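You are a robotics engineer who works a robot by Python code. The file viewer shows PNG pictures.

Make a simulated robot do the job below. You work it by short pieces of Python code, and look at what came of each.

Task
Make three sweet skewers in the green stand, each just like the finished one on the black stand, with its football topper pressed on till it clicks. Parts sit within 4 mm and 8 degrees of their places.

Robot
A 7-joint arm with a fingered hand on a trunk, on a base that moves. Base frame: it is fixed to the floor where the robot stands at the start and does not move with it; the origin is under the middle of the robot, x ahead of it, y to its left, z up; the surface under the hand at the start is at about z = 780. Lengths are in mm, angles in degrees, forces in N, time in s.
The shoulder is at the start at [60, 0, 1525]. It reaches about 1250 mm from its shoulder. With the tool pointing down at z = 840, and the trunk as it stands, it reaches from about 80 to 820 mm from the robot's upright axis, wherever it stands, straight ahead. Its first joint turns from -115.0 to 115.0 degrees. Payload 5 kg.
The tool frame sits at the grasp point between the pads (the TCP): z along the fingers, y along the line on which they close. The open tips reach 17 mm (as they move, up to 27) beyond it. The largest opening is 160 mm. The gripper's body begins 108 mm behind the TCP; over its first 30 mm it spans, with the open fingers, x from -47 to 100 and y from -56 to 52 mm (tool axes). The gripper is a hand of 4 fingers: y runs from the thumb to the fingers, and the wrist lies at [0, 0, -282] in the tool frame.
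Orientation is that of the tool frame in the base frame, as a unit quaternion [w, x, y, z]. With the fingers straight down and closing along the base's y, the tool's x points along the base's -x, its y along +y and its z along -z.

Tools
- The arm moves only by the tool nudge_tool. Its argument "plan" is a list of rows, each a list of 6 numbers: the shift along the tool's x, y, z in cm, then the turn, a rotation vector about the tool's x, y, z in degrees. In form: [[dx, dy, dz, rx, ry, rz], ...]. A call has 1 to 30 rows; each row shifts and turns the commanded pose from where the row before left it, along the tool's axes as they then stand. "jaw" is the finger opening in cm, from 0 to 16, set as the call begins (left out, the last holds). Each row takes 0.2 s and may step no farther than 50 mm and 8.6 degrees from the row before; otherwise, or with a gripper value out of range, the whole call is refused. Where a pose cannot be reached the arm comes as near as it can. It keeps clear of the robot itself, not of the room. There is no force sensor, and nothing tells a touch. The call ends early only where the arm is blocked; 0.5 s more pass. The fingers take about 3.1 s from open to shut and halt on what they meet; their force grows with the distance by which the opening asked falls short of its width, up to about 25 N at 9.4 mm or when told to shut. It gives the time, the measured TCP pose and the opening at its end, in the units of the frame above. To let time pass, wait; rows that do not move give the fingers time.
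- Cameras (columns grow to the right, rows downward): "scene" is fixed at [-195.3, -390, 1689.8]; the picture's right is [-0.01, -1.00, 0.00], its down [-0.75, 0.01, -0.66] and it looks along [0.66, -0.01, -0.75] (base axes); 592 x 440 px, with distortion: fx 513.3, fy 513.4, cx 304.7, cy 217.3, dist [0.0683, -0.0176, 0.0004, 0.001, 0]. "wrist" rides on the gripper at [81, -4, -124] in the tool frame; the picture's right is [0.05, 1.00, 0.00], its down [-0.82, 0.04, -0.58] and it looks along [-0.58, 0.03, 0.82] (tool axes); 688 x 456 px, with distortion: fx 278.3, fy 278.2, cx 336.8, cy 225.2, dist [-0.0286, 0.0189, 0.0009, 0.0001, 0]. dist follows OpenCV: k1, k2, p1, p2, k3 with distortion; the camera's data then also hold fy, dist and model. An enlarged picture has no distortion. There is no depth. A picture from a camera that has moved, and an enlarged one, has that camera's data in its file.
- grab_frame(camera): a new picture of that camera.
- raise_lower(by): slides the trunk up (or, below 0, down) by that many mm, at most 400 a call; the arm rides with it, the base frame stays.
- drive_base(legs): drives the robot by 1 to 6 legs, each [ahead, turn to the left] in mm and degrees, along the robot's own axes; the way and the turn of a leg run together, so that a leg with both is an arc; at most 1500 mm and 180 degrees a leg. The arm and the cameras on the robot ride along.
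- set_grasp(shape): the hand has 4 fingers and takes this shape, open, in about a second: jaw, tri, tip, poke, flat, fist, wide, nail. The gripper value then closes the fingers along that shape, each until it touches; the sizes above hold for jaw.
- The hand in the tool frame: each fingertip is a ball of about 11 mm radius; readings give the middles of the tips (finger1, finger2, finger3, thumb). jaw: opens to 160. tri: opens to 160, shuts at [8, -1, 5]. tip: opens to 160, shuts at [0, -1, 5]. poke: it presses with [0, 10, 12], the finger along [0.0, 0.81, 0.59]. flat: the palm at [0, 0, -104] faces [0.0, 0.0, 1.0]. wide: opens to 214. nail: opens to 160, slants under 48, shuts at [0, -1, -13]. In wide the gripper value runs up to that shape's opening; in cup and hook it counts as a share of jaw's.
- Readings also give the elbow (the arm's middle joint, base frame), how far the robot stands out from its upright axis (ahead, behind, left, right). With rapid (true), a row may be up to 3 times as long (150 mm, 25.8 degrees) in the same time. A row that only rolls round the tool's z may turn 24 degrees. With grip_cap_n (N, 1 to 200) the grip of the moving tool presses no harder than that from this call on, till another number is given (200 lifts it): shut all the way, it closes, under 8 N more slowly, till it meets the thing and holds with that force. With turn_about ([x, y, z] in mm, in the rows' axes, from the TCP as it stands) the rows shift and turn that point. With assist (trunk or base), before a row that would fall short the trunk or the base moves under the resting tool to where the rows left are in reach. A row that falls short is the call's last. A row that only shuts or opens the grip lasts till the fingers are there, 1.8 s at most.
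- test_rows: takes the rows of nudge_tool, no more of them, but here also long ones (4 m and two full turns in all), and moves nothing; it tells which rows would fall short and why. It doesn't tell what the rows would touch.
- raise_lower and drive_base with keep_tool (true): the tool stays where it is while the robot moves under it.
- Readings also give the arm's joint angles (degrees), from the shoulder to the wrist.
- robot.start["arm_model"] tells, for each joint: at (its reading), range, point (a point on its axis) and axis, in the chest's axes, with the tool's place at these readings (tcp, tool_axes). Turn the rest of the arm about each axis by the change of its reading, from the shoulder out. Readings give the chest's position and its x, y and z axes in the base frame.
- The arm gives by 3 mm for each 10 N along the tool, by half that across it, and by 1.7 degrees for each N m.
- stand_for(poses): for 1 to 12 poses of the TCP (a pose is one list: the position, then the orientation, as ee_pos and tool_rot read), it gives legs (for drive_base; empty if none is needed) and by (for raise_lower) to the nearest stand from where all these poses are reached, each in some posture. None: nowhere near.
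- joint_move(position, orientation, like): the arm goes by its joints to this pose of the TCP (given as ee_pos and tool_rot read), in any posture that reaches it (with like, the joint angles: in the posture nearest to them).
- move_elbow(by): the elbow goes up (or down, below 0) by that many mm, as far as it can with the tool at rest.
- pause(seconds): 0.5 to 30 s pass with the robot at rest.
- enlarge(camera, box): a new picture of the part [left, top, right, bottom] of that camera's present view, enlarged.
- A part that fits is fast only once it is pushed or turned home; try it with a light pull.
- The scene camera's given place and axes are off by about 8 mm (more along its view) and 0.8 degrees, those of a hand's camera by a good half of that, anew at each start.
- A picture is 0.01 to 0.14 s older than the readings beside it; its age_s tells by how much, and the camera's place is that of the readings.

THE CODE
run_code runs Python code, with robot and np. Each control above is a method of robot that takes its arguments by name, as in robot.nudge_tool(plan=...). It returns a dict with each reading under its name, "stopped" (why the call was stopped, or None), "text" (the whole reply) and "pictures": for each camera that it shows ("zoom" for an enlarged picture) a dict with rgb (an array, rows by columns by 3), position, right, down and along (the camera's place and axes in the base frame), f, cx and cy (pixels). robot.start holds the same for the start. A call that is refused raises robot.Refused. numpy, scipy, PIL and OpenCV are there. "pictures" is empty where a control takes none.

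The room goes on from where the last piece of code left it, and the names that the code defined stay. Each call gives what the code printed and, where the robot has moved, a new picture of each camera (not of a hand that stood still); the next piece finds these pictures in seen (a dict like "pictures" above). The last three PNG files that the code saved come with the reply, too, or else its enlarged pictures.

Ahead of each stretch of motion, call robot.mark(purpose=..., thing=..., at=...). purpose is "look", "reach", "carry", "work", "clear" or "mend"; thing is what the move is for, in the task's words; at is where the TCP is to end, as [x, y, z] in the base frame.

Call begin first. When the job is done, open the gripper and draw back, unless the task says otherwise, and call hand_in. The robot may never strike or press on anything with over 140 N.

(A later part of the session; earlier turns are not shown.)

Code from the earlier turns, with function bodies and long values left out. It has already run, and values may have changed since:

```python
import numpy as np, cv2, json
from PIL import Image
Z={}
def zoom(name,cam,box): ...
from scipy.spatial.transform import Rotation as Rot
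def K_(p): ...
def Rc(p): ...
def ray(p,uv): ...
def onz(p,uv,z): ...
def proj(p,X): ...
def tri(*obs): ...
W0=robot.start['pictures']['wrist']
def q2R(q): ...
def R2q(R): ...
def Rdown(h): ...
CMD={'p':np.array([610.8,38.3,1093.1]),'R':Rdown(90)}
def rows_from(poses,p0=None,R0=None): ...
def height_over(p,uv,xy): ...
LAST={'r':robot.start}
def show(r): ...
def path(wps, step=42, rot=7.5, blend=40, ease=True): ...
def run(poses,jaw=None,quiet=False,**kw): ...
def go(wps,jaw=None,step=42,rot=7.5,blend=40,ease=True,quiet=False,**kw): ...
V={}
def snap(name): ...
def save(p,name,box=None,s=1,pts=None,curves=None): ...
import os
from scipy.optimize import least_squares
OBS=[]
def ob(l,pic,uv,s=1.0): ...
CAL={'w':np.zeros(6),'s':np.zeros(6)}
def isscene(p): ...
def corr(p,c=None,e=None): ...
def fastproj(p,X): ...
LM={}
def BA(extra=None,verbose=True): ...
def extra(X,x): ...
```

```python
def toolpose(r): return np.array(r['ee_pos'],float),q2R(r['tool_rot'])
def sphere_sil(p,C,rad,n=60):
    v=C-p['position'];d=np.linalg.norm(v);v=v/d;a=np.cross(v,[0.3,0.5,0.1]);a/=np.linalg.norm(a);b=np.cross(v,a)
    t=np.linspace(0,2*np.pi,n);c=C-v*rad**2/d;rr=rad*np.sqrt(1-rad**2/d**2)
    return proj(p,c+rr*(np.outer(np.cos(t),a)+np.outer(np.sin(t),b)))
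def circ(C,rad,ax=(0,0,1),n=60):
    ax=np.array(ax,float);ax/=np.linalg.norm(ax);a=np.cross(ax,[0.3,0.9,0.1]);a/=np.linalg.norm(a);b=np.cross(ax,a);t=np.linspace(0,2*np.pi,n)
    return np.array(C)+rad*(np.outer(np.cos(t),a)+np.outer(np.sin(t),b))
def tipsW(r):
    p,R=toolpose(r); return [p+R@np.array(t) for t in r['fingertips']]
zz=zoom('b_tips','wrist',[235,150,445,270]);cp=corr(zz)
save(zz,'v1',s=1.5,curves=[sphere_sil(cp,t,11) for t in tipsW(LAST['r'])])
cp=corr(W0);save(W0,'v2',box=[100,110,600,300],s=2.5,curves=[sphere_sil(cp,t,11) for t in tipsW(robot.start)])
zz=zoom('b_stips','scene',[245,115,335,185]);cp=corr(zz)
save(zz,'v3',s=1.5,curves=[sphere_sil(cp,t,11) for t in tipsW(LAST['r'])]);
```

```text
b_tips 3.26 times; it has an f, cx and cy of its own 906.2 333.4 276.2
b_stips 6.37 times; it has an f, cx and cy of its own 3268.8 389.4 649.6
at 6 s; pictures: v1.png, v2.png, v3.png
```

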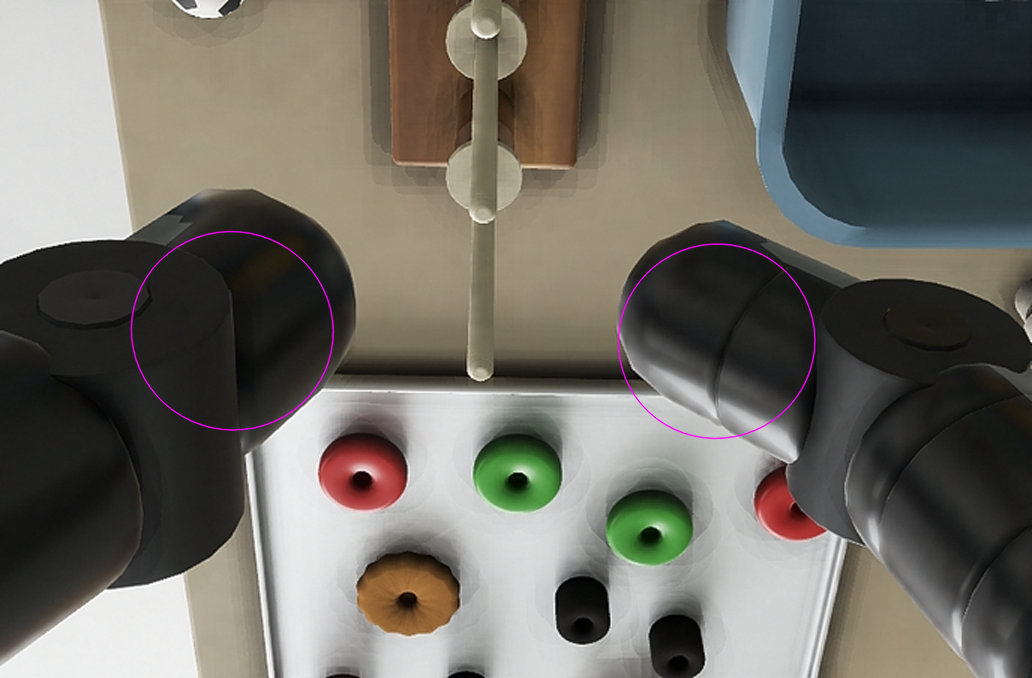

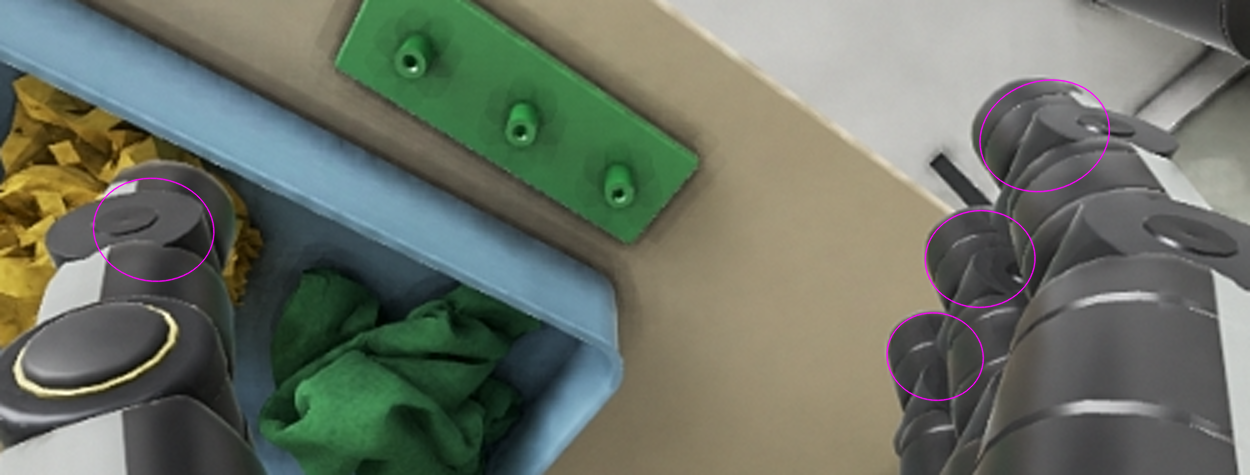

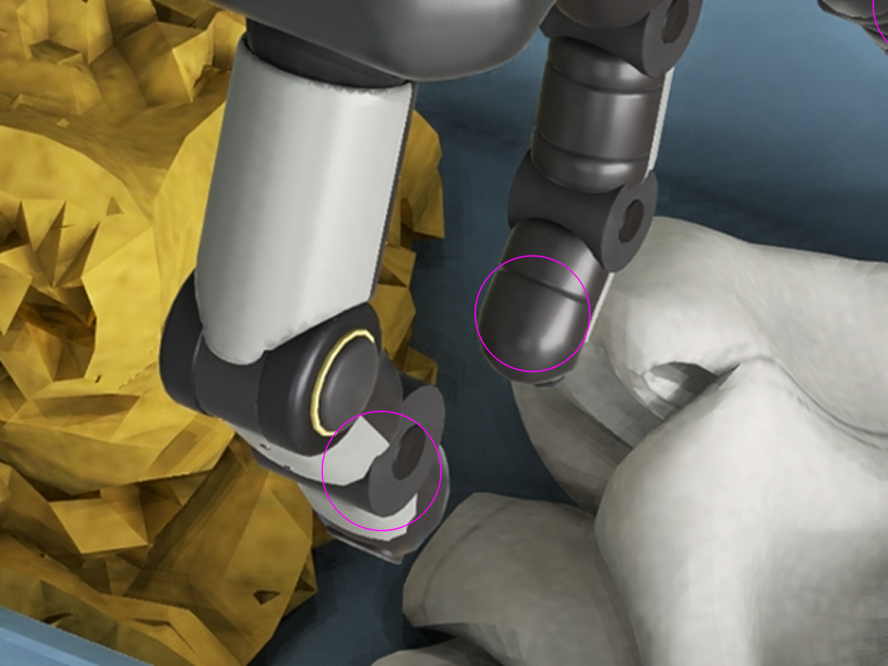

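```python
FIX=[] # (picture, known world point, uv, sigma)
tw=tipsW(LAST['r'])
FIX+=[(Z['b_tips'],tw[1],np.array([476.7,215.]),5),(Z['b_tips'],tw[3],np.array([153.3,208.]),5),(Z['b_stips'],tw[1],np.array([533/1.5,322/1.5]),4)]
extra0=extra
def extra(X,x):
    r=extra0(X,x)
    for p,P,uv,s in FIX: r+=list((fastproj(corr(p,x[6:12] if isscene(p) else x[:6]),P)-uv)/s)
    return r
BA(extra)
zoom('bin_r','scene',[270,120,410,250]);zoom('b_bin','wrist',[375,0,675,200])
zoom('bin_l','scene',[100,60,300,200]);
```

```text
cost 17.104577800515465 n 60
w [ 2.02  2.74 -2.58  0.01  0.16 -0.24] [0.63 0.73 1.12 0.12 0.14 0.13]
s [-0.32  2.21  3.61 -0.06  0.36 -0.26] [2.99 3.18 3.03 0.17 0.17 0.13]
E [[ 0.02  0.08 -0.1   0.05 -0.01 -0.02]
 [ 0.   -0.06  0.08 -0.03 -0.    0.  ]
 [-0.01  0.    0.02 -0.02  0.01  0.02]]
B1 [ 562.33 -206.65  802.22] [0.59 0.58 1.63]
B2 [ 410.35 -376.49  802.22] [0.76 0.76 1.63]
B3 [ 594.78 -618.33  802.23] [1.49 1.63 1.64]
C1 [ 497.38 -387.17  839.46] [0.83 0.85 1.61]
C2 [ 477.5  -422.21  839.44] [0.91 0.93 1.62]
C3 [ 457.65 -456.98  839.49] [0.99 1.02 1.62]
G1 [740.19  65.43 817.32] [1.37 1.07 2.  ]
G2 [700.77   1.52 817.32] [1.14 0.87 2.  ]
G3 [661.34 -62.38 817.31] [0.96 0.75 2.  ]
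T1 [ 497.42 -388.    941.45] [0.72 0.78 1.33]
T2 [ 477.42 -422.04  941.48] [0.79 0.85 1.34]
T3 [ 457.79 -456.53  941.32] [0.89 0.96 1.34]
bis1 [ 370.02 -732.97  789.78] [1.96 2.48 2.25]
bis2 [ 327.47 -626.08  789.78] [1.7  2.04 2.25]
black2 [ 387.62 -663.72  800.56] [1.77 2.41 2.52]
black3 [ 319.66 -687.78  800.9 ] [1.89 2.41 2.44]
green2 [ 396.14 -592.67  791.59] [1.59 2.13 2.57]
pink1 [ 368.38 -842.59  803.12] [2.1  2.54 2.09]
pink2 [ 273.57 -795.67  803.08] [2.04 2.3  2.09]
pink3 [ 270.64 -666.71  803.2 ] [1.69 1.84 2.08]
red2 [ 344.83 -564.11  791.2 ] [1.52 1.83 2.26]
red3 [ 325.3  -810.53  791.2 ] [2.2  2.77 2.26]
  big C1 [428. 405.] [1.08 2.24]
  big pink3 [262. 276.] [0.25 2.74]
bin_r 3.42 times; it has an f, cx and cy of its own 1756.3 175.7 332.0
b_bin 2.23 times; it has an f, cx and cy of its own 619.8 -75.6 508.4
bin_l 2.99 times; it has an f, cx and cy of its own 1533.9 606.0 481.2
at 6 s; pictures: 033_zoom.png, 034_zoom.png, 035_zoom.png
```

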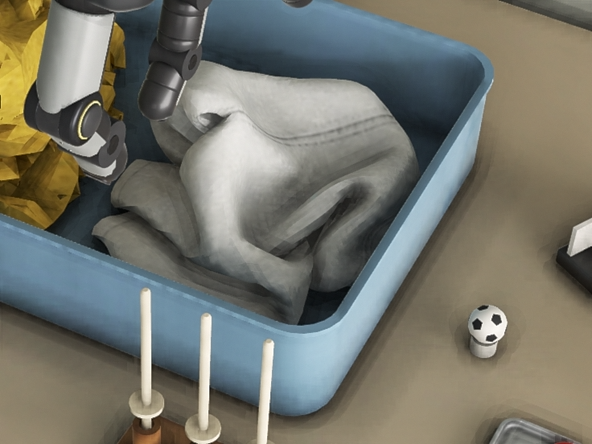

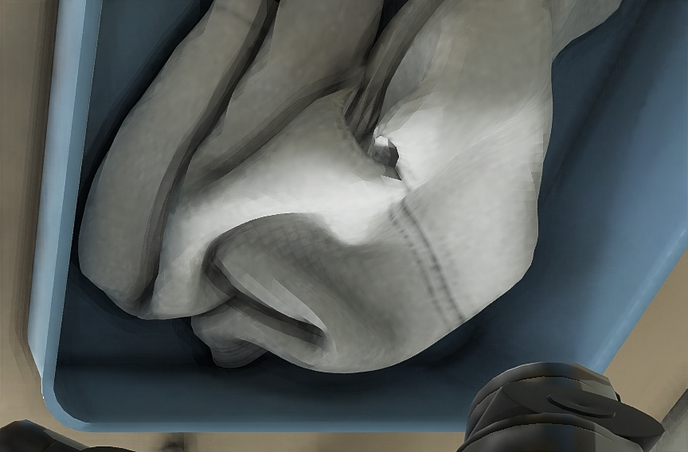

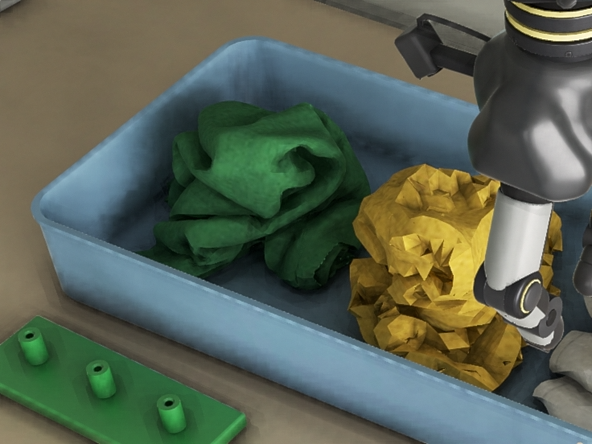

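```python
C=lambda n: corr(Z[n] if isinstance(n,str) else n)
def T(*a): 
    return tri(*[(C(a[i]),a[i+1]) for i in range(0,len(a),2)])
print('rim corner',T('bin_r',(322,330),'b_bin',(58,412)))
print('cloth hole',T('bin_r',(213,120),'b_bin',(385,150)))
print('cloth fold',T('bin_r',(307,252),'b_bin',(157,308)))
print('cloth top',T('bin_r',(222,190),'b_bin',(300,170)))
print('rim left',T('bin_l',(35,207),V['a'],(588,155)))
print('green cloth',T('bin_l',(300,160),V['0'],(243,268)))
for n,uv in [('ball1',(243,243)),('ball2',(271,282)),('ball23',(229,231))]:
    B=LM[{'ball1':'B1','ball2':'B2','ball23':'B3'}[n]]; o=C(n)['position']; d=(B-o)[:2];d/=np.linalg.norm(d)
    print(n,height_over(C(n),uv,B[:2]-d*9.3))
def wid(n,X,w): return w*((X-C(n)['position'])@C(n)['along'])/Z[n]['f']
print('ball',wid('b_sticks',LM['B2'],61),wid('ball2',LM['B2'],83),'sleeve',wid('ball2',LM['B2']-[0,0,20],56))
print('collar',wid('b_sticks',LM['C1'],56),'stick',wid('b_sticks',LM['T1'],19.5),'socket',wid('wgreen',LM['G2'],40),'chamfer',wid('wgreen',LM['G2'],22),'hole',wid('wgreen',LM['G2'],15))
for k,w in [('red2',68),('green2',68),('bis2',79),('pink3',51),('black3',39)]: print(k,wid('b_tray',LM[k],w))
# model
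cp=C('model'); base=onz(cp,(246,281),817.3);print('model socket',base)
for k,uv in dict(ball=(308,80),stick=(291,140),redhole=(289,148)).items(): print(k,height_over(cp,uv,base))
print('wood socket',height_over(C('sticks2'),(194,219),LM['C1']))
```

```text
rim corner (array([ 533.94, -495.93,  864.05]), [2.05, 2.05])
cloth hole (array([ 706.42, -432.89,  886.63]), [0.96, 0.96])
cloth fold (array([ 611.4 , -483.4 ,  845.75]), [13.02, 13.02])
cloth top (array([ 693.67, -440.93,  834.  ]), [0.16, 0.16])
rim left (array([843.89,  71.4 , 867.71]), [0.15, 0.15])
green cloth (array([ 935.58, -131.57,  831.05]), [13.78, 13.78])
ball1 (array([ 552.88, -207.16,  778.26]), np.float64(1.7236113877586468))
ball2 (array([ 401.05, -376.61,  777.73]), np.float64(0.08402470655580585))
ball23 (array([ 585.44, -617.16,  778.4 ]), np.float64(1.4707331391940492))
ball 26.93436972964444 26.07599599039396 sleeve 17.841257626878985
collar 21.63831732746745 stick 5.716884888736799 socket 18.514173301778758 chamfer 10.182795315978316 hole 6.942814988167034
red2 33.582669449876725
green2 33.58049874827611
bis2 41.84231600717517
pink3 28.248752563558625
black3 21.564801356936744
model socket [ 665.81 -737.08  817.3 ]
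ball (array([ 665.35, -738.2 ,  957.09]), np.float64(1.2106311463376727))
stick (array([ 665.22, -738.54,  918.17]), np.float64(1.576702771666907))
redhole (array([ 665.15, -738.7 ,  912.87]), np.float64(1.7520842363853864))
wood socket (array([ 497.39, -387.77,  818.06]), np.float64(0.6056304204213272))
at 6 s; pictures: none, as the robot has not moved
```

```python
robot.mark(purpose='reach',thing='first stick',at=[497,-387,890])
r=robot.raise_lower(by=-115); CMD['p']=CMD['p']+[0,0,-115]; LAST['r']=r; show(r)
snap('c')
zoom('c_sticks','wrist',[245,110,425,290]);zoom('c_tray','wrist',[230,250,450,390]);zoom('c_ball2','wrist',[200,120,315,200]);
```

```text
t 8.0 pos [ 502.  -380.4  955.8] err [-1.   0.6  0.8] roterr [-0.1  -0.06 -0.05] w 30.5 stop None
   tips [[30.0, 124.4, -15.4], [0.5, 25.8, 5.7], [-30.4, 125.4, -15.4], [0.0, -28.4, 3.7]] j [22.9, 56.1, -21.5, 112.2, 53.7, 22.1, -55.0] chest z 1410.9
c_sticks 2.50 times; it has an f, cx and cy of its own 694.5 348.4 289.8
c_tray 3.10 times; it has an f, cx and cy of its own 862.5 334.0 -70.0
c_ball2 5.58 times; it has an f, cx and cy of its own 1552.5 790.0 592.9
at 8 s; pictures: scene, wrist, 038_zoom.png, 039_zoom.png, 040_zoom.png
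```

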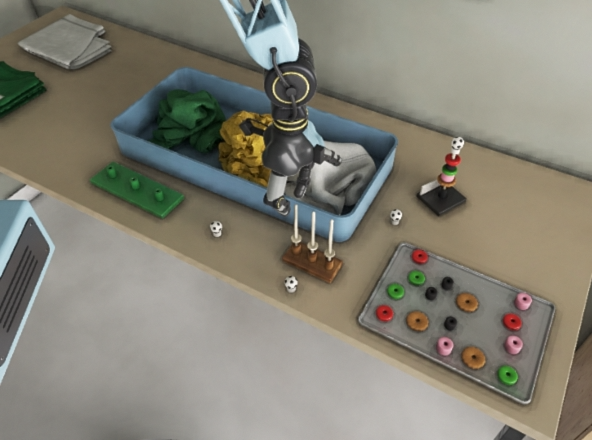

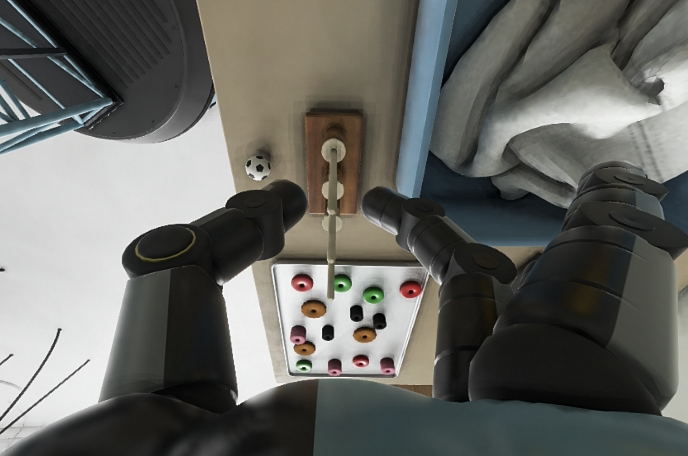

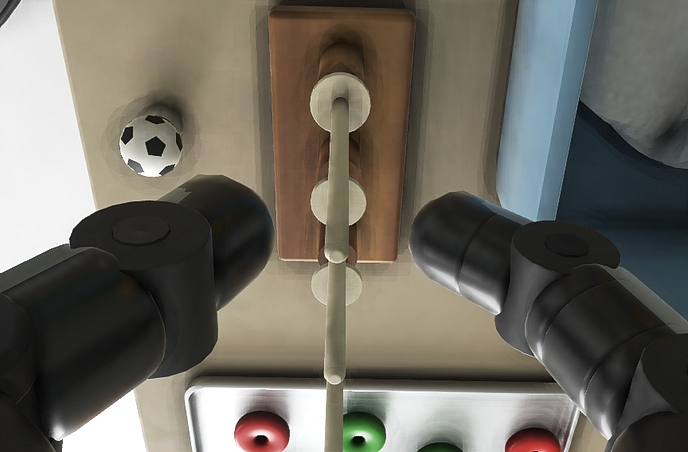

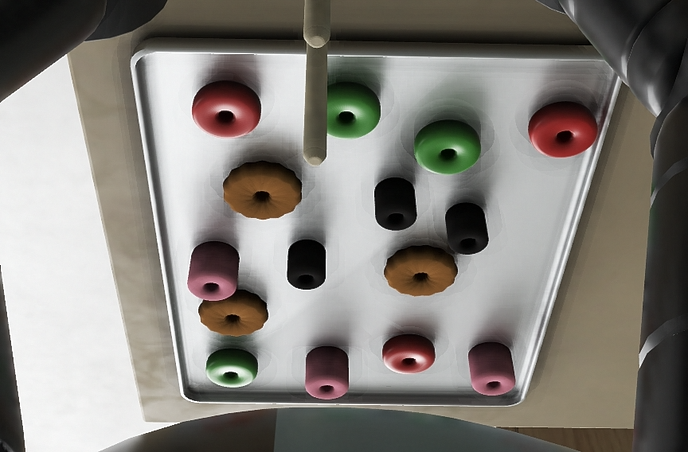

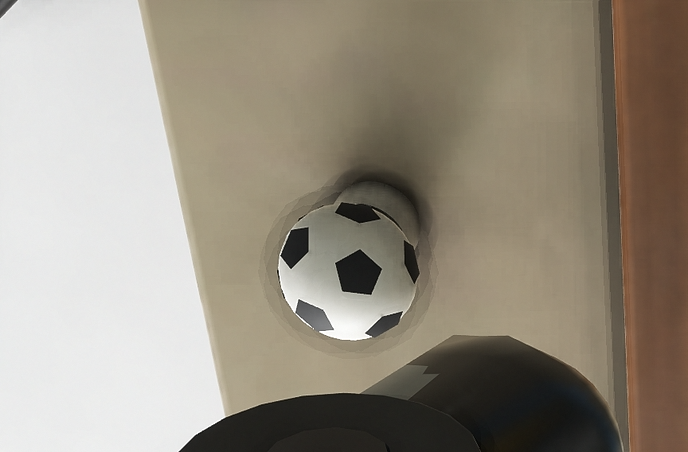

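```python
ob('B2','c_ball2',(348,271.5),1.5)
ob('T1','c_sticks',(336.5,255),1.5);ob('T2','c_sticks',(334,377),1.5);ob('T3','c_tray',(315,158),1.5)
ob('C1','c_sticks',(341,102),1);ob('C2','c_sticks',(338,201),1.2);ob('C3','c_sticks',(336,284),1.2)
for l,uv in dict(pink3=(212,286),pink1=(492,384),pink2=(326,388),red2=(225,116),green2=(346,117),bis2=(262,195),bis1=(421,276),red3=(408,359),black3=(306,278),black2=(395,218)).items(): ob(l,'c_tray',uv,1.5 if l[0]=='p' else 3)
for l,a,b,c in [('green1',(194,117),(428,131),(447,154)),('bis3',(331,312),(211,326),(234,318)),('green3',(413,354),(208,393),(230,374)),('black1',(268,125),(448,231),(467,243))]:
    ob(l,'tray',a,2.5);ob(l,'b_tray',b,2.5);ob(l,'c_tray',c,3)
ob('red1','tray',(201,65),2.5);ob('red1','c_tray',(565,137),3)
BA(extra)
p,R=toolpose(LAST['r'])
for k in ['T1','C1']: print(k,R.T@(LM[k]-p))
```

```text
cost 25.09628612656816 n 91
w [ 1.63  2.79 -2.82  0.02  0.29 -0.28] [0.61 0.69 1.05 0.11 0.13 0.12]
s [ 0.66  4.35  2.03  0.05  0.34 -0.33] [2.88 2.88 2.73 0.16 0.16 0.12]
E [[ 0.    0.08 -0.12  0.03  0.   -0.04]
 [ 0.02 -0.05  0.1  -0.03 -0.01  0.01]
 [ 0.21 -0.08 -0.04 -0.02 -0.03  0.01]
 [-0.23  0.09  0.07 -0.    0.02  0.02]]
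B1 [ 562.78 -206.8   801.27] [0.51 0.56 1.51]
B2 [ 410.65 -377.23  801.27] [0.66 0.63 1.51]
B3 [ 596.2  -619.43  801.28] [1.31 1.47 1.51]
C1 [ 498.59 -387.91  838.01] [0.67 0.72 1.48]
C2 [ 478.33 -422.84  837.99] [0.75 0.81 1.49]
C3 [ 458.3  -457.59  838.04] [0.84 0.91 1.49]
G1 [740.65  66.19 816.65] [1.3  0.99 1.91]
G2 [701.19   2.05 816.66] [1.08 0.82 1.91]
G3 [661.73 -62.08 816.65] [0.9  0.73 1.9 ]
T1 [ 498.08 -388.41  940.41] [0.63 0.71 1.21]
T2 [ 478.08 -422.7   940.44] [0.7  0.79 1.21]
T3 [ 458.37 -457.43  940.32] [0.78 0.88 1.21]
bis1 [ 370.92 -734.76  788.42] [1.8  2.25 2.04]
bis2 [ 328.05 -627.44  788.42] [1.58 1.84 2.04]
bis3 [ 251.3  -720.12  787.67] [2.06 2.25 2.42]
black1 [ 413.28 -700.8   801.82] [1.77 2.43 2.51]
black2 [ 388.31 -665.05  799.44] [1.63 2.24 2.31]
black3 [ 320.28 -689.33  799.61] [1.77 2.21 2.22]
green1 [ 429.66 -642.57  790.14] [1.62 2.27 2.64]
green2 [ 396.84 -593.88  790.32] [1.47 1.98 2.38]
green3 [ 216.16 -772.55  789.17] [2.23 2.42 2.45]
pink1 [ 369.18 -844.49  801.73] [1.93 2.22 1.85]
pink2 [ 274.15 -797.5   801.7 ] [1.9  2.02 1.86]
pink3 [ 271.17 -668.23  801.8 ] [1.58 1.61 1.85]
red1 [ 486.08 -658.52  790.49] [1.87 2.67 2.88]
red2 [ 345.25 -565.24  789.87] [1.41 1.63 2.05]
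red3 [ 326.08 -812.24  789.86] [2.04 2.52 2.05]
  big C1 [428. 405.] [2.25 2.38]
  big pink3 [262. 276.] [0.19 2.71]
T1 [-8.86  0.87 15.4 ]
C1 [ -8.07   0.86 117.8 ]
at 8 s; pictures: none, as the robot has not moved
```

```python
def Rt(h,tx=0,ty=0): return Rdown(h)@Rot.from_rotvec(np.radians([tx,ty,0])).as_matrix()
def stick_grasp(i,z=883,h=-30.5):
    a,b=LM['C%d'%i],LM['T%d'%i]; P=a+(b-a)*(z-a[2])/(b[2]-a[2]); R=Rt(h,-3.8); return P-R@np.array([0,0,5.]),R
P,R=stick_grasp(1);print(P)
CMD['p']=np.array([502.2,-380.5,956.0])
robot.mark(purpose='reach',thing='first stick',at=P.tolist())
r=go([(P,R)],jaw=18,step=25)
snap('d');zoom('d_sticks','wrist',[245,110,425,290]);zoom('d_scene','scene',[255,185,355,285]);
```

```text
[ 498.08 -387.97  887.99]
t 9.5 pos [ 498.7 -388.   886.1] err [ 0.62 -0.03 -1.89] roterr [ 0.05  0.09 -0.01] w 17.4 stop None
   tips [[30.0, 124.4, -15.4], [0.0, 18.1, 6.1], [-30.4, 125.4, -15.4], [-0.2, -22.1, 4.0]] j [35.0, 61.0, -7.9, 110.8, 58.4, 8.8, -66.0] chest z 1410.8
d_sticks 2.50 times; it has an f, cx and cy of its own 694.5 348.4 289.8
d_scene 4.44 times; it has an f, cx and cy of its own 2281.2 294.6 143.5
at 9 s; pictures: scene, wrist, 044_zoom.png, 045_zoom.png
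```

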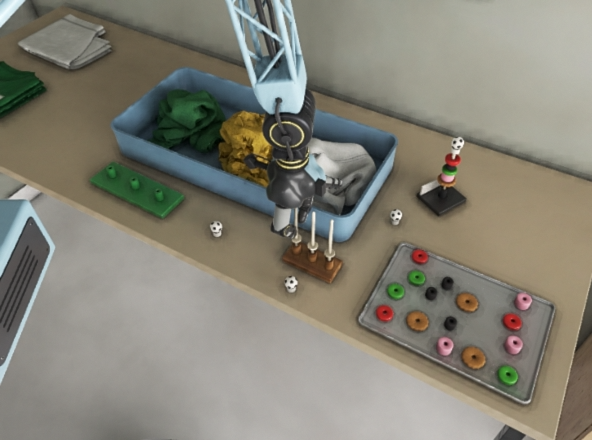

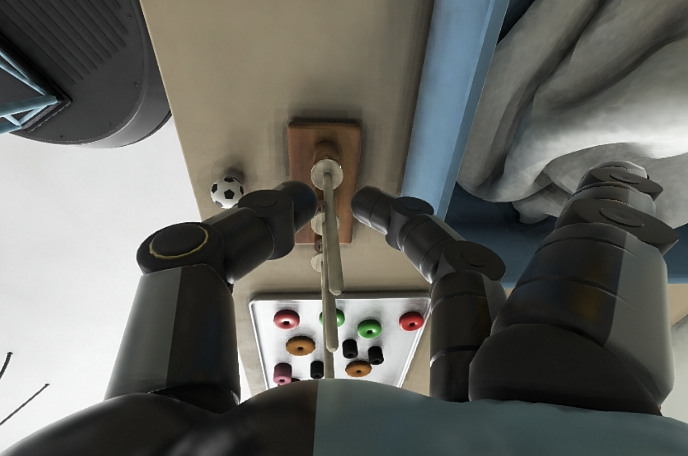

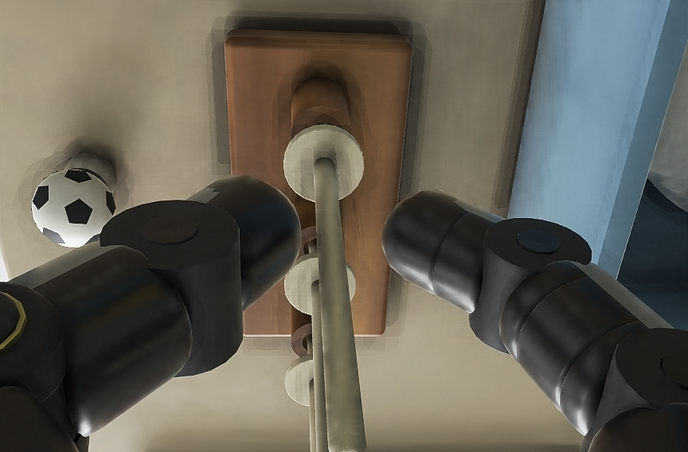

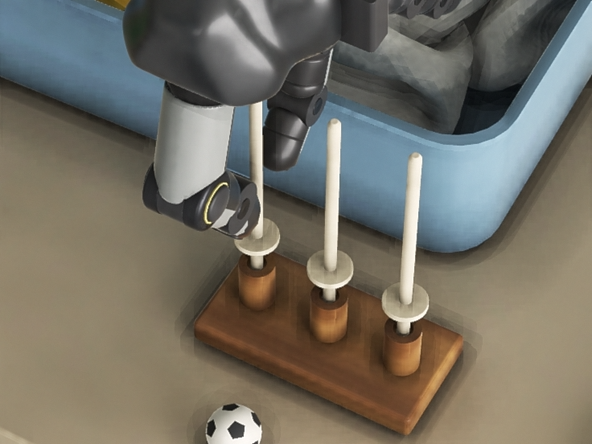

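```python
zoom('d_top','wrist',[280,255,400,375])
cp=C('d_sticks')
for k in ['C1','C2','C3','B2','T1']: print(k,proj(cp,LM[k]))
print([proj(C('d_top'),LM[k]) for k in ['T1','T2']])
tw=tipsW(LAST['r'])
save(Z['d_sticks'],'v1',s=1.5,curves=[sphere_sil(cp,tw[1],11),sphere_sil(cp,tw[3],13),proj(cp,circ(LM['C1'],11))],pts=[proj(cp,LM[k]) for k in ['C1','C2','C3','B2','T1']])
save(Z['d_top'],'v2',pts=[proj(C('d_top'),LM[k]) for k in ['T1','T2']])
cp=C('d_scene');save(Z['d_scene'],'v3',box=[120,50,450,330],s=3,curves=[sphere_sil(cp,tw[1],11),sphere_sil(cp,tw[3],13),proj(cp,circ(LM['C1'],11))]);
```

```text
d_top 3.74 times; it has an f, cx and cy of its own 1040.3 331.8 -111.5
C1 [320.05 158.14]
C2 [316.4  278.95]
C3 [313.81 375.67]
B2 [ 72.02 202.96]
T1 [341.57 440.94]
[array([321.56, 114.9 ]), array([306.45, 331.98])]
at 9 s; pictures: v1.png, v2.png, v3.png
```

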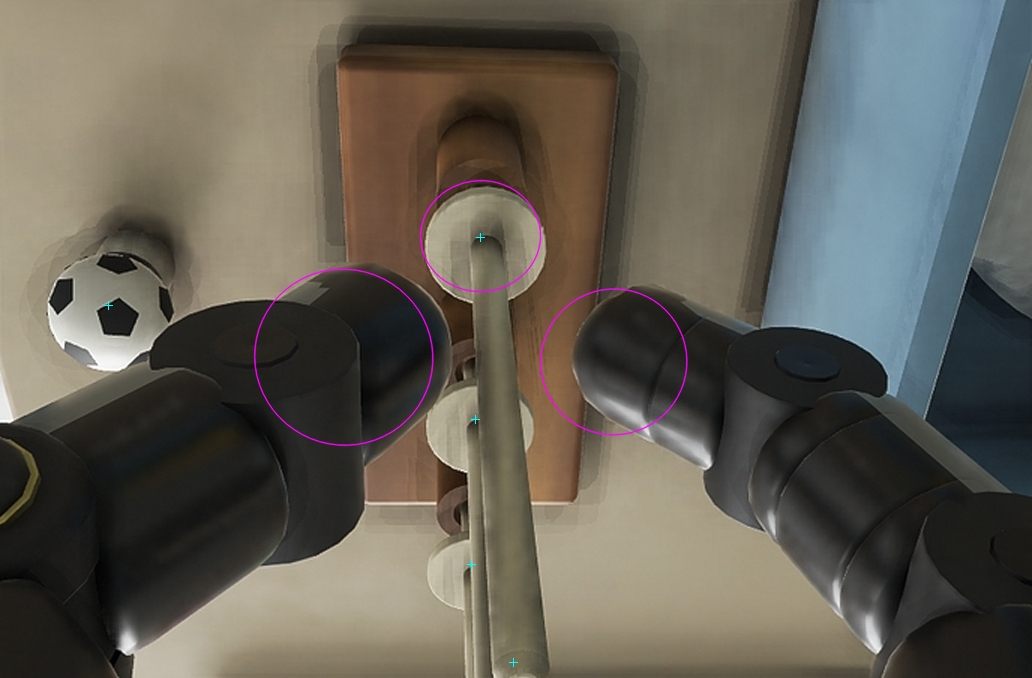

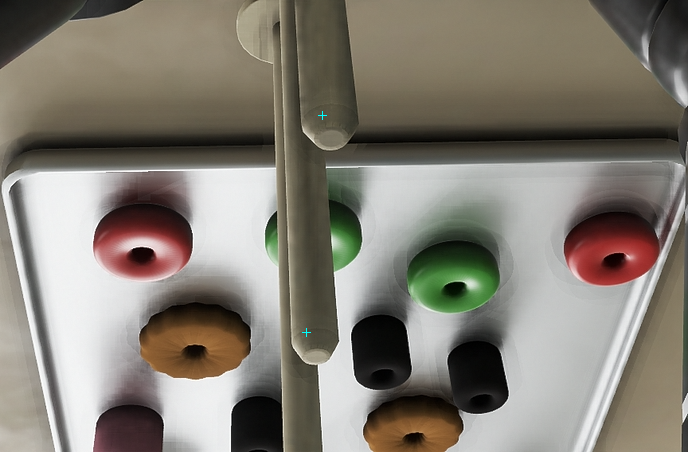

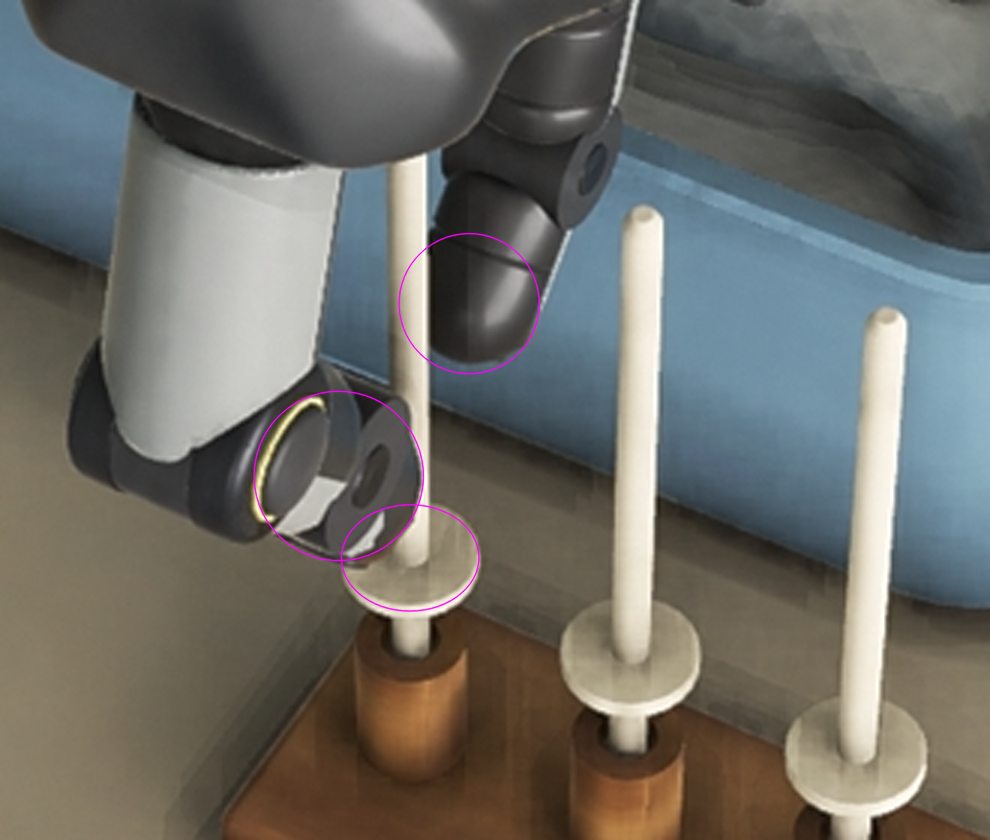

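```python
r=robot.pause(seconds=0.5);show(r);LAST['r']=r
print(V['d']['position'],Z['d_sticks']['position'],Z['d_top']['position'])
for n in ['0','a','b','c','d']:
    p,R=toolpose(V[n]['r']); print(n,R.T@(V[n]['position']-p), np.degrees(Rot.from_matrix(R.T@Rc(V[n])).as_rotvec()))
zz=zoom('d2_sticks','wrist',[245,110,425,290]);print(zz['position']);cp=C(zz);tw=tipsW(r)
save(zz,'v1',s=1.5,curves=[sphere_sil(cp,tw[1],11),sphere_sil(cp,tw[3],13),proj(cp,circ(LM['C1'],11))],pts=[proj(cp,LM[k]) for k in ['C1','C2','C3','B2','T1']]);
```

```text
t 10.0 pos [ 498.4 -388.2  886.5] err [ 0.32 -0.23 -1.49] roterr [ 0.11 -0.01 -0.01] w 17.4 stop None
   tips [[30.0, 124.4, -15.4], [0.0, 18.1, 6.1], [-30.4, 125.4, -15.4], [-0.2, -22.1, 4.0]] j [35.1, 61.0, -7.8, 110.8, 58.4, 8.8, -66.0] chest z 1410.8
[ 531.1 -312.3 1010.9] [ 531.1 -312.3 1010.9] [ 531.1 -312.3 1010.9]
0 [  80.41   -4.89 -123.79] [-28.29 -26.63  84.21]
a [  82.17   -5.01 -125.24] [-28.23 -26.7   84.06]
b [  81.39   -4.98 -124.15] [-28.05 -26.76  84.06]
c [  82.06   -2.8  -123.08] [-28.06 -26.7   84.17]
d [  81.67   -2.45 -125.22] [-28.24 -26.63  84.1 ]
d2_sticks 2.50 times; it has an f, cx and cy of its own 694.5 348.4 289.8
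[ 530.6 -312.5 1011.3]
at 10 s; pictures: scene, wrist, v1.png
```

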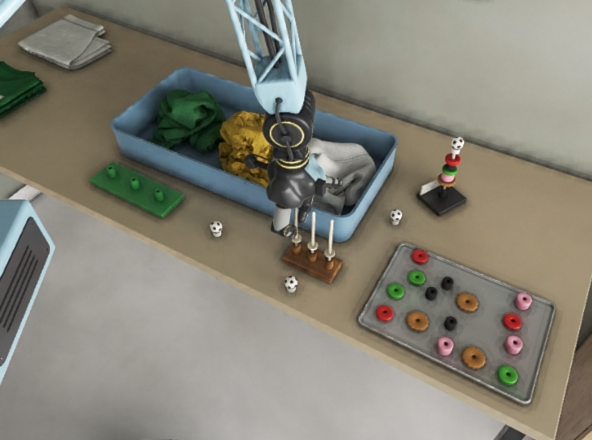

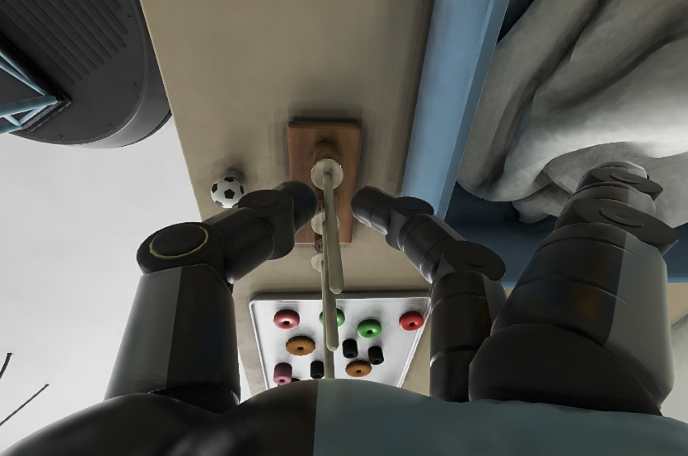

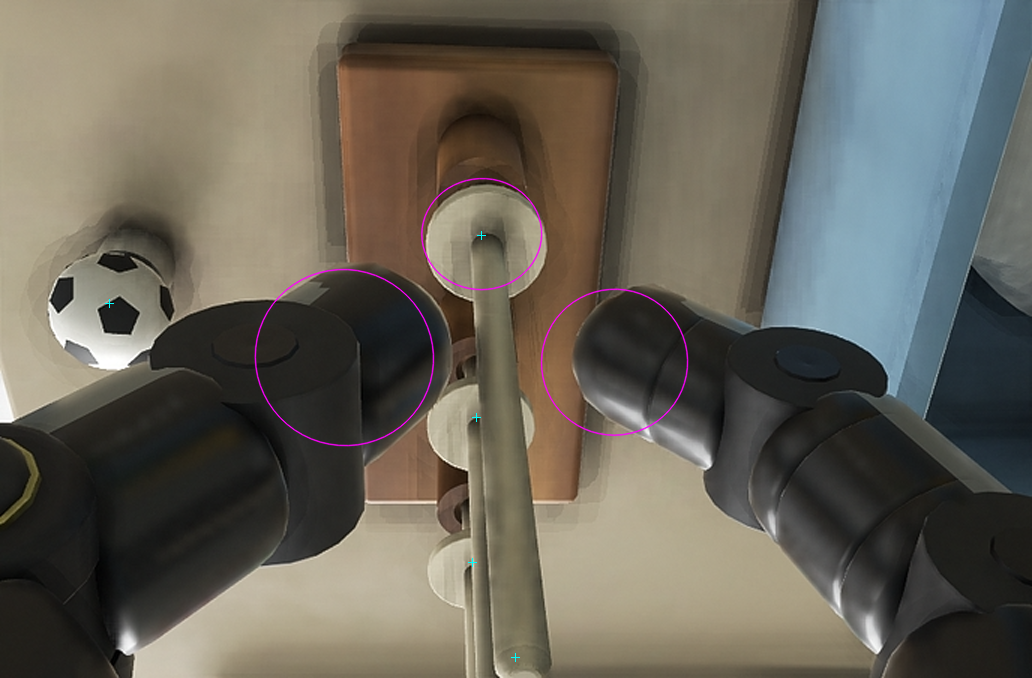

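```python
HE_p=np.array([81.3,-4.,-124.2]);HE_R=Rot.from_rotvec(np.radians([-28.17,-26.68,84.12])).as_matrix()
def tag(p,r):
    if isscene(p): return p
    tp,tR=toolpose(r)
    Rcam=Rc(p); tR2=Rcam@HE_R.T
    tR=Rot.from_matrix([tR,tR2]).mean().as_matrix()
    tp=0.85*tp+0.15*(np.array(p['position'])-tR@HE_p)
    p['tp']=tp;p['tR']=tR;p['raw']=p.get('raw',np.array(p['position']).copy());return p
for n in ['0','a','b','c','d']:
    for k,p in list(Z.items())+[(n,V[n])]:
        if not isscene(p) and np.allclose(p['position'],V[n]['position'],atol=0.05): tag(p,V[n]['r'])
tag(Z['d2_sticks'],LAST['r'])
print([k for k,p in Z.items() if not isscene(p) and 'tp' not in p])
def zoom(name,cam,box):
    r=robot.enlarge(camera=cam,box=[int(round(b)) for b in box]); Z[name]=tag(r['pictures']['zoom'],LAST['r']); return Z[name]
def snap(name):
    V[name]=tag(robot.grab_frame(camera='wrist')['pictures']['wrist'],LAST['r']); V[name]['r']=LAST['r']; return V[name]
def corr(p,c=None,e=None):
    if c is None: c=CAL['s' if isscene(p) else 'w']
    if 'tp' in p:
        tp,tR=p['tp'],p['tR']
        if e is None: e=EV.get(tuple(np.round(p['position'],1)))
        if e is not None: tp=tp+e[:3];tR=Rot.from_rotvec(np.radians(e[3:])).as_matrix()@tR
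        R=tR@HE_R;pos=tp+tR@HE_p
    else: R=Rc(p);pos=np.array(p['position'],float)
    pos=pos+R@c[:3]; R=R@Rot.from_rotvec(np.radians(c[3:6])).as_matrix()
    q={k:p[k] for k in ('f','cx','cy','fy','dist','rgb') if k in p};q['position']=pos;q['right']=R[:,0];q['down']=R[:,1];q['along']=R[:,2]
    if 'tp' in p: q['tp']=tp;q['tR']=tR
    return q
EV={}
def toolcam(p,c=None):
    # camera in the tool frame
    q={k:p[k] for k in ('f','cx','cy','fy','dist','rgb') if k in p};q['tp']=np.zeros(3);q['tR']=np.eye(3);q['position']=np.zeros(3)
    return corr(q,CAL['w'] if c is None else c,np.zeros(6))
ob('C1','d_sticks',(323.5,163),1);ob('C2','d_sticks',(319.5,284),1.2);ob('B2','d_sticks',(74,208),1)
OBS[:]=[o for o in OBS if not(o[0] in('T1','T2','T3'))]
# stick tips = middle of the small flat top
for l,a,b in [('T1',(192,24),(324,202.5)),('T2',(279,60.5),(321,324)),('T3',(370,98.5),(320,426.5))]:
    ob(l,'sticks2',a,1.2);ob(l,'b_sticks',b,1.5)
ob('T1','c_sticks',(336.5,258),1.5);ob('T2','c_sticks',(334,380.5),1.5);ob('T3','c_tray',(315,161.5),1.5)
ob('T1','d_top',(332,139),1.5);ob('T2','d_top',(316,356),1.5)
TF=[(Z['b_tips'],np.array([0.3,25.8,5.9]),np.array([476.7,215.]),7),(Z['b_tips'],np.array([0,-28.4,3.9]),np.array([153.3,208.]),7),
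    (Z['d_sticks'],np.array([0,18.1,6.0]),np.array([644/1.5,359/1.5]),6),(Z['d_sticks'],np.array([0,-22.1,4.]),np.array([362/1.5,353/1.5]),6)]
FIX=FIX[2:]
def extra(X,x):
    r=extra0(X,x)
    for p,P,uv,s in FIX: r+=list((fastproj(corr(p,x[6:12]),P)-uv)/s)
    for p,P,uv,s in TF: r+=list((fastproj(toolcam(p,x[:6]),P)-uv)/s)
    return r
def BA(extra=None,verbose=True,only=None):
    cnt={}
    for o in OBS: cnt[o[0]]=cnt.get(o[0],0)+1
    O=[o for o in OBS if cnt[o[0]]>1]
    names=sorted(set(o[0] for o in O)); key=lambda p:tuple(np.round(p['position'],1)); views=sorted(set(key(o[1]) for o in O if not isscene(o[1])))
    X0=[LM[n] if n in LM else tri(*[(corr(o[1]),o[2]) for o in O if o[0]==n])[0] for n in names]
    nv=len(views)
    x0=np.r_[CAL['w'],CAL['s'],np.ravel([EV.get(v,np.zeros(6)) for v in views]),np.ravel(X0)]
    pics={id(o[1]):o[1] for o in O}
    def res(x):
        E=x[12:12+6*nv].reshape(-1,6);X=dict(zip(names,x[12+6*nv:].reshape(-1,3)))
        cp={k:(corr(p,x[6:12]) if isscene(p) else corr(p,x[:6],E[views.index(key(p))])) for k,p in pics.items()}
        r=[(fastproj(cp[id(p)],X[l])-uv)/s for l,p,uv,s in O]
        r=list(np.ravel(r))+list(x[:3]/3)+list(x[3:6]/0.35)+list(x[6:9]/7)+list(x[9:12]/0.6)+list((E/np.array([.35,.35,.35,.06,.06,.06])).ravel())
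        if extra: r+=extra(X,x)
        return np.array(r)
    s=least_squares(res,x0,loss='soft_l1',f_scale=2,max_nfev=12)
    x=s.x;CAL['w']=x[:6].copy();CAL['s']=x[6:12].copy()
    sd=np.sqrt(np.diag(np.linalg.inv(s.jac.T@s.jac)))
    for i,n in enumerate(names): LM[n]=x[12+6*nv+3*i:15+6*nv+3*i].copy()
    for i,v in enumerate(views): EV[v]=x[12+6*i:18+6*i].copy()
    if verbose:
        print('cost',s.cost,'n',len(O));print('w',CAL['w'],sd[:6]);print('s',CAL['s'],sd[6:12]);print('E',x[12:12+6*nv].reshape(-1,6))
        for i,n in enumerate(names):
            if only is None or n[0] in only: print(n,LM[n],sd[12+6*nv+3*i:15+6*nv+3*i])
        rr=s.fun[:2*len(O)].reshape(-1,2)
        for o,q in zip(O,rr):
            if np.abs(q).max()>2: print('  big',o[0],o[2],q)
    return s
s=BA(extra,only='BCGT');print(s.fun[-10:])
p,R=toolpose(LAST['r'])
for k in ['T1','C1']: print(k,R.T@(LM[k]-p))
print(toolcam(Z['d_sticks'])['position'])
```

```text
[]
cost 23.408120283636265 n 96
w [ 0.99  2.63 -3.5  -0.09  0.02 -0.15] [0.58 0.69 1.05 0.1  0.12 0.12]
s [-3.    3.46  4.19 -0.    0.51 -0.18] [2.88 2.69 2.7  0.15 0.16 0.11]
E [[-0.1   0.14  0.02  0.05  0.01 -0.03]
 [ 0.07 -0.06 -0.01 -0.01 -0.01  0.01]
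 [ 0.15 -0.12  0.14  0.01 -0.02 -0.  ]
 [-0.29  0.11 -0.02 -0.01  0.07 -0.01]
 [ 0.19 -0.03 -0.08 -0.01 -0.01  0.04]]
B1 [ 561.21 -207.53  803.75] [0.49 0.54 1.43]
B2 [ 409.11 -376.43  803.75] [0.61 0.57 1.43]
B3 [ 592.91 -618.33  803.75] [1.21 1.4  1.44]
C1 [ 496.79 -387.33  840.16] [0.6  0.66 1.4 ]
C2 [ 476.43 -422.09  840.14] [0.68 0.75 1.41]
C3 [ 456.38 -456.68  840.21] [0.81 0.85 1.41]
G1 [739.68  63.58 818.23] [1.24 0.93 1.83]
G2 [700.17  -0.09 818.24] [1.03 0.79 1.83]
G3 [660.66 -63.75 818.23] [0.87 0.71 1.83]
T1 [ 496.6  -387.8   943.24] [0.6  0.65 1.13]
T2 [ 476.52 -422.07  943.31] [0.65 0.72 1.13]
T3 [ 456.59 -456.65  943.22] [0.75 0.76 1.15]
  big C1 [428. 405.] [2.29 2.35]
  big pink3 [262. 276.] [0.09 2.45]
[-0.42 -0.44 -0.32 -0.02  0.83  0.01 -1.14  0.47  0.34  0.55]
T1 [ -0.47   1.96 -56.74]
C1 [-0.15 -4.86 46.12]
[  81.22   -3.01 -128.58]
at 10 s; pictures: none, as the robot has not moved
```

```python
CMD['p']=CMD['p']+np.array([0.2,0,-1.0])
P=CMD['p']+CMD['R']@np.array([-0.2,-1.6,0])
robot.mark(purpose='reach',thing='first stick',at=P.tolist())
r=run([(P,CMD['R'])]*4,jaw=0)
zoom('e_sticks','wrist',[245,110,425,290]);zoom('e_top','wrist',[280,255,400,375]);zoom('e_scene','scene',[255,185,355,285]);
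```

```text
t 11.2 pos [ 497.2 -388.1  885.9] err [ 0.4  -0.77 -0.98] roterr [ 0.11 -0.01 -0.01] w 2.4 stop None
   tips [[29.9, 120.1, -10.9], [0.3, 10.6, 5.8], [-30.6, 119.9, -10.8], [0.3, -13.3, 3.3]] j [35.5, 60.9, -7.5, 111.1, 58.4, 8.4, -66.3] chest z 1410.8
at 11 s; pictures: scene, wrist, 052_zoom.png, 053_zoom.png, 054_zoom.png
```

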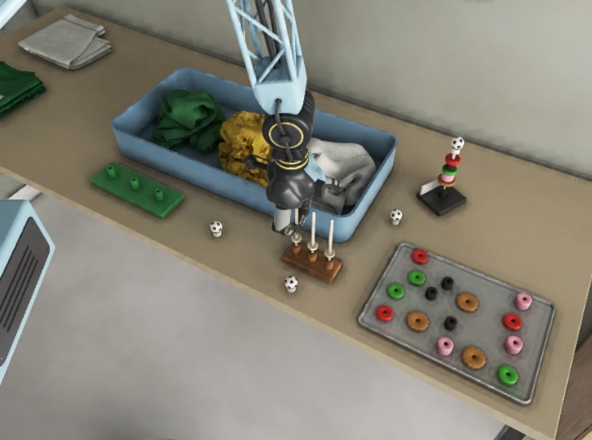

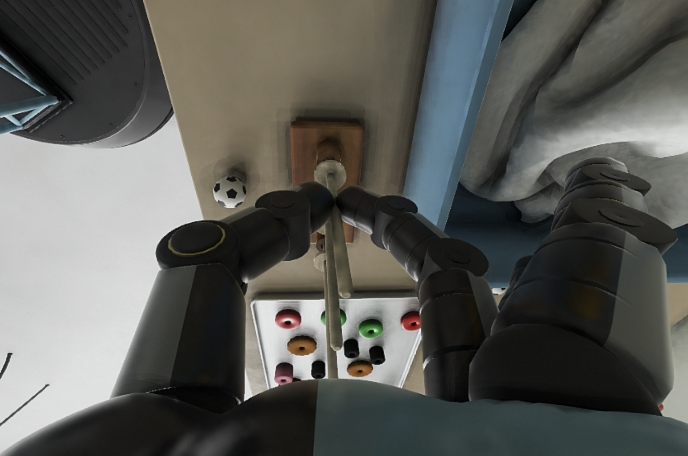

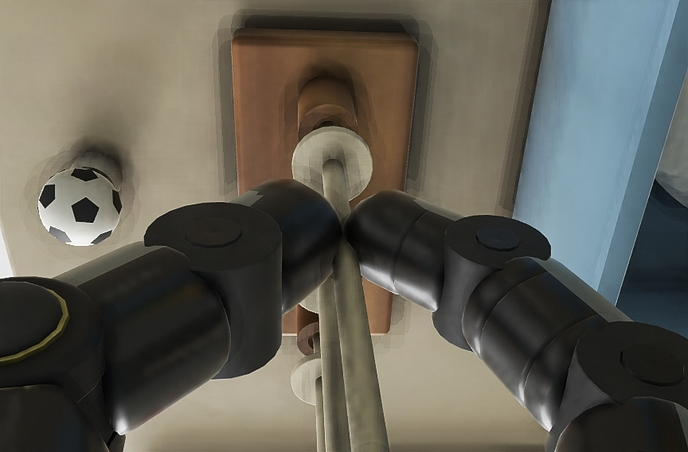

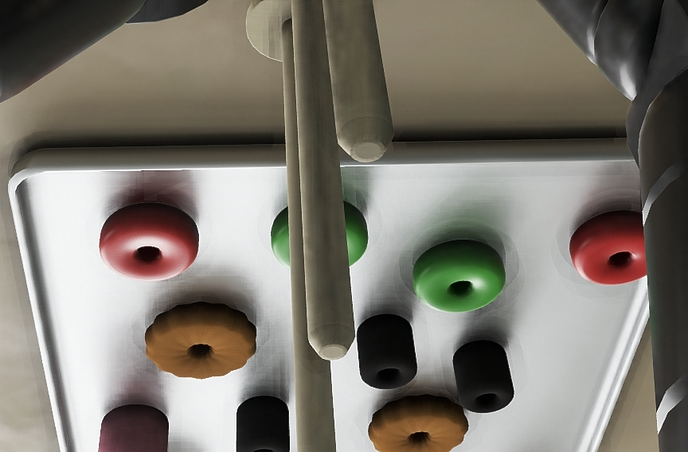

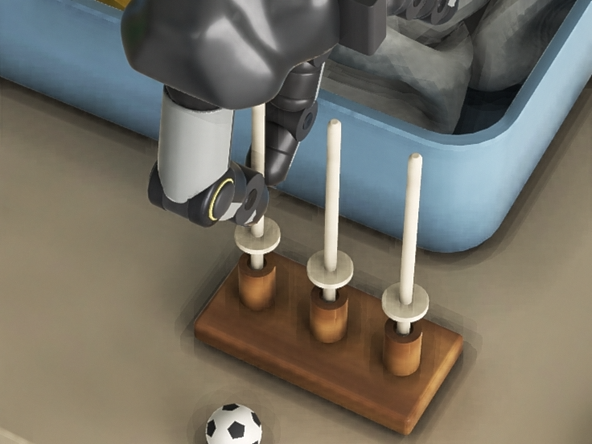

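```python
R=CMD['R'];p0=CMD['p'].copy()
H=np.array([LM['G1'][0],LM['G1'][1],948.])
robot.mark(purpose='carry',thing='first stick',at=H.tolist())
ps=path([(p0+[0,0,45],R)],step=15,ease=False)
CMD0=dict(CMD);CMD['p']=ps[-1][0]
ps+=path([(p0+[0,0,85],R),(H+[-20,-32,20],R),(H,R)],step=42,blend=35);CMD.update(CMD0)
r=run(ps)
snap('f');zoom('f_w','wrist',[255,70,415,230]);zoom('f_top','wrist',[280,255,400,375]);zoom('f_scene','scene',[60,105,160,195]);
```

```text
t 15.3 pos [738.5  64.8 947.7] err [-1.18  1.22 -0.3 ] roterr [-0.1   0.13 -0.11] w 1.0 stop None
   tips [[30.1, 94.1, 4.4], [0.2, 7.0, 4.6], [-30.3, 94.2, 4.7], [-0.1, -9.6, 2.0]] j [-28.7, 63.6, -30.0, 98.8, 54.8, 29.6, -4.8] chest z 1409.9
at 15 s; pictures: scene, wrist, 058_zoom.png, 059_zoom.png, 060_zoom.png
```

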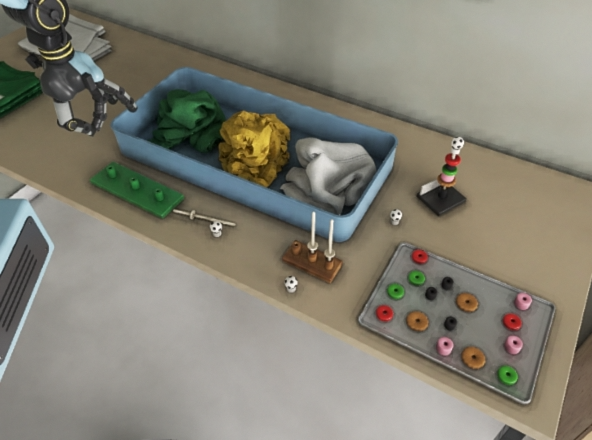

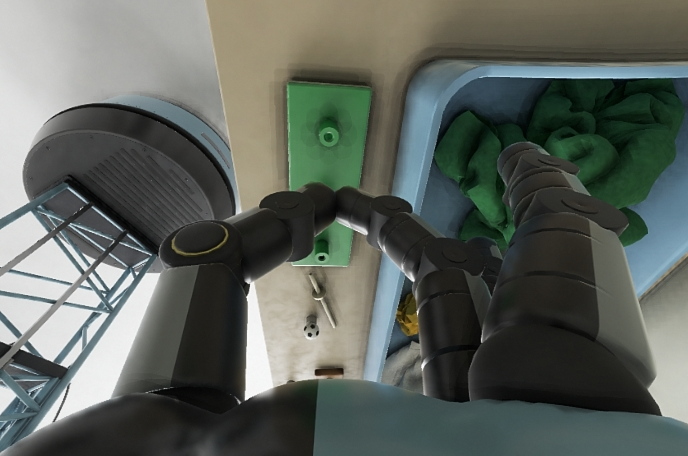

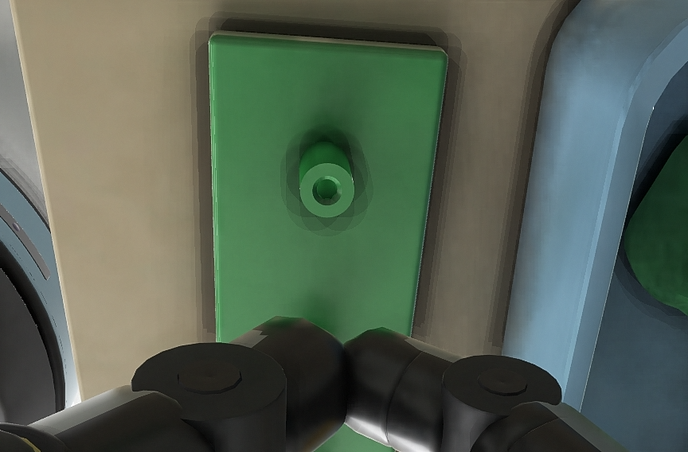

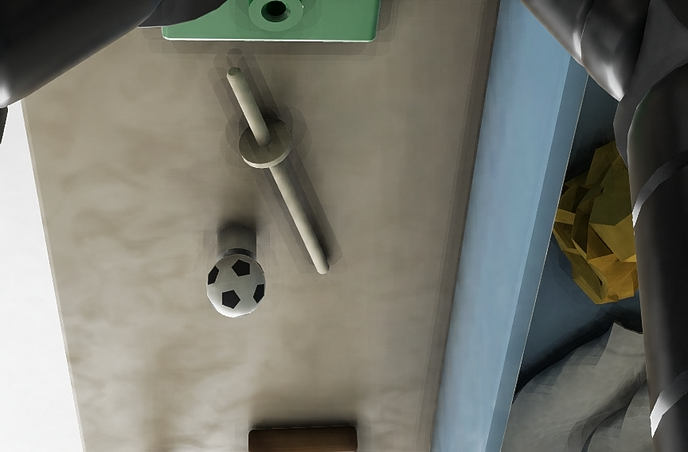

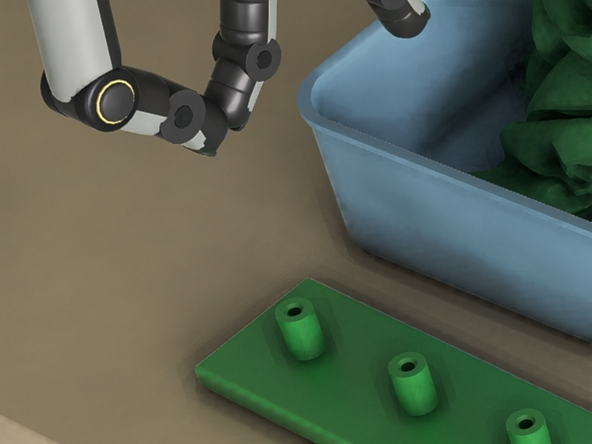

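```python
zoom('f_lying','scene',[160,185,250,252]);zoom('f_lyw','wrist',[262,255,377,345]);zoom('f_lyw2','wrist',[290,262,350,342])
print(proj(C('f_lying'),LM['B1']),proj(C('f_lyw'),LM['B1']),proj(C('f_w'),LM['G1']),proj(C('f_top'),LM['G3']))
```

```text
[367.52 276.05] [302.7  377.44] [324.98 187.77] [273.62   6.65]
at 15 s; pictures: 062_zoom.png, 063_zoom.png, 064_zoom.png
```

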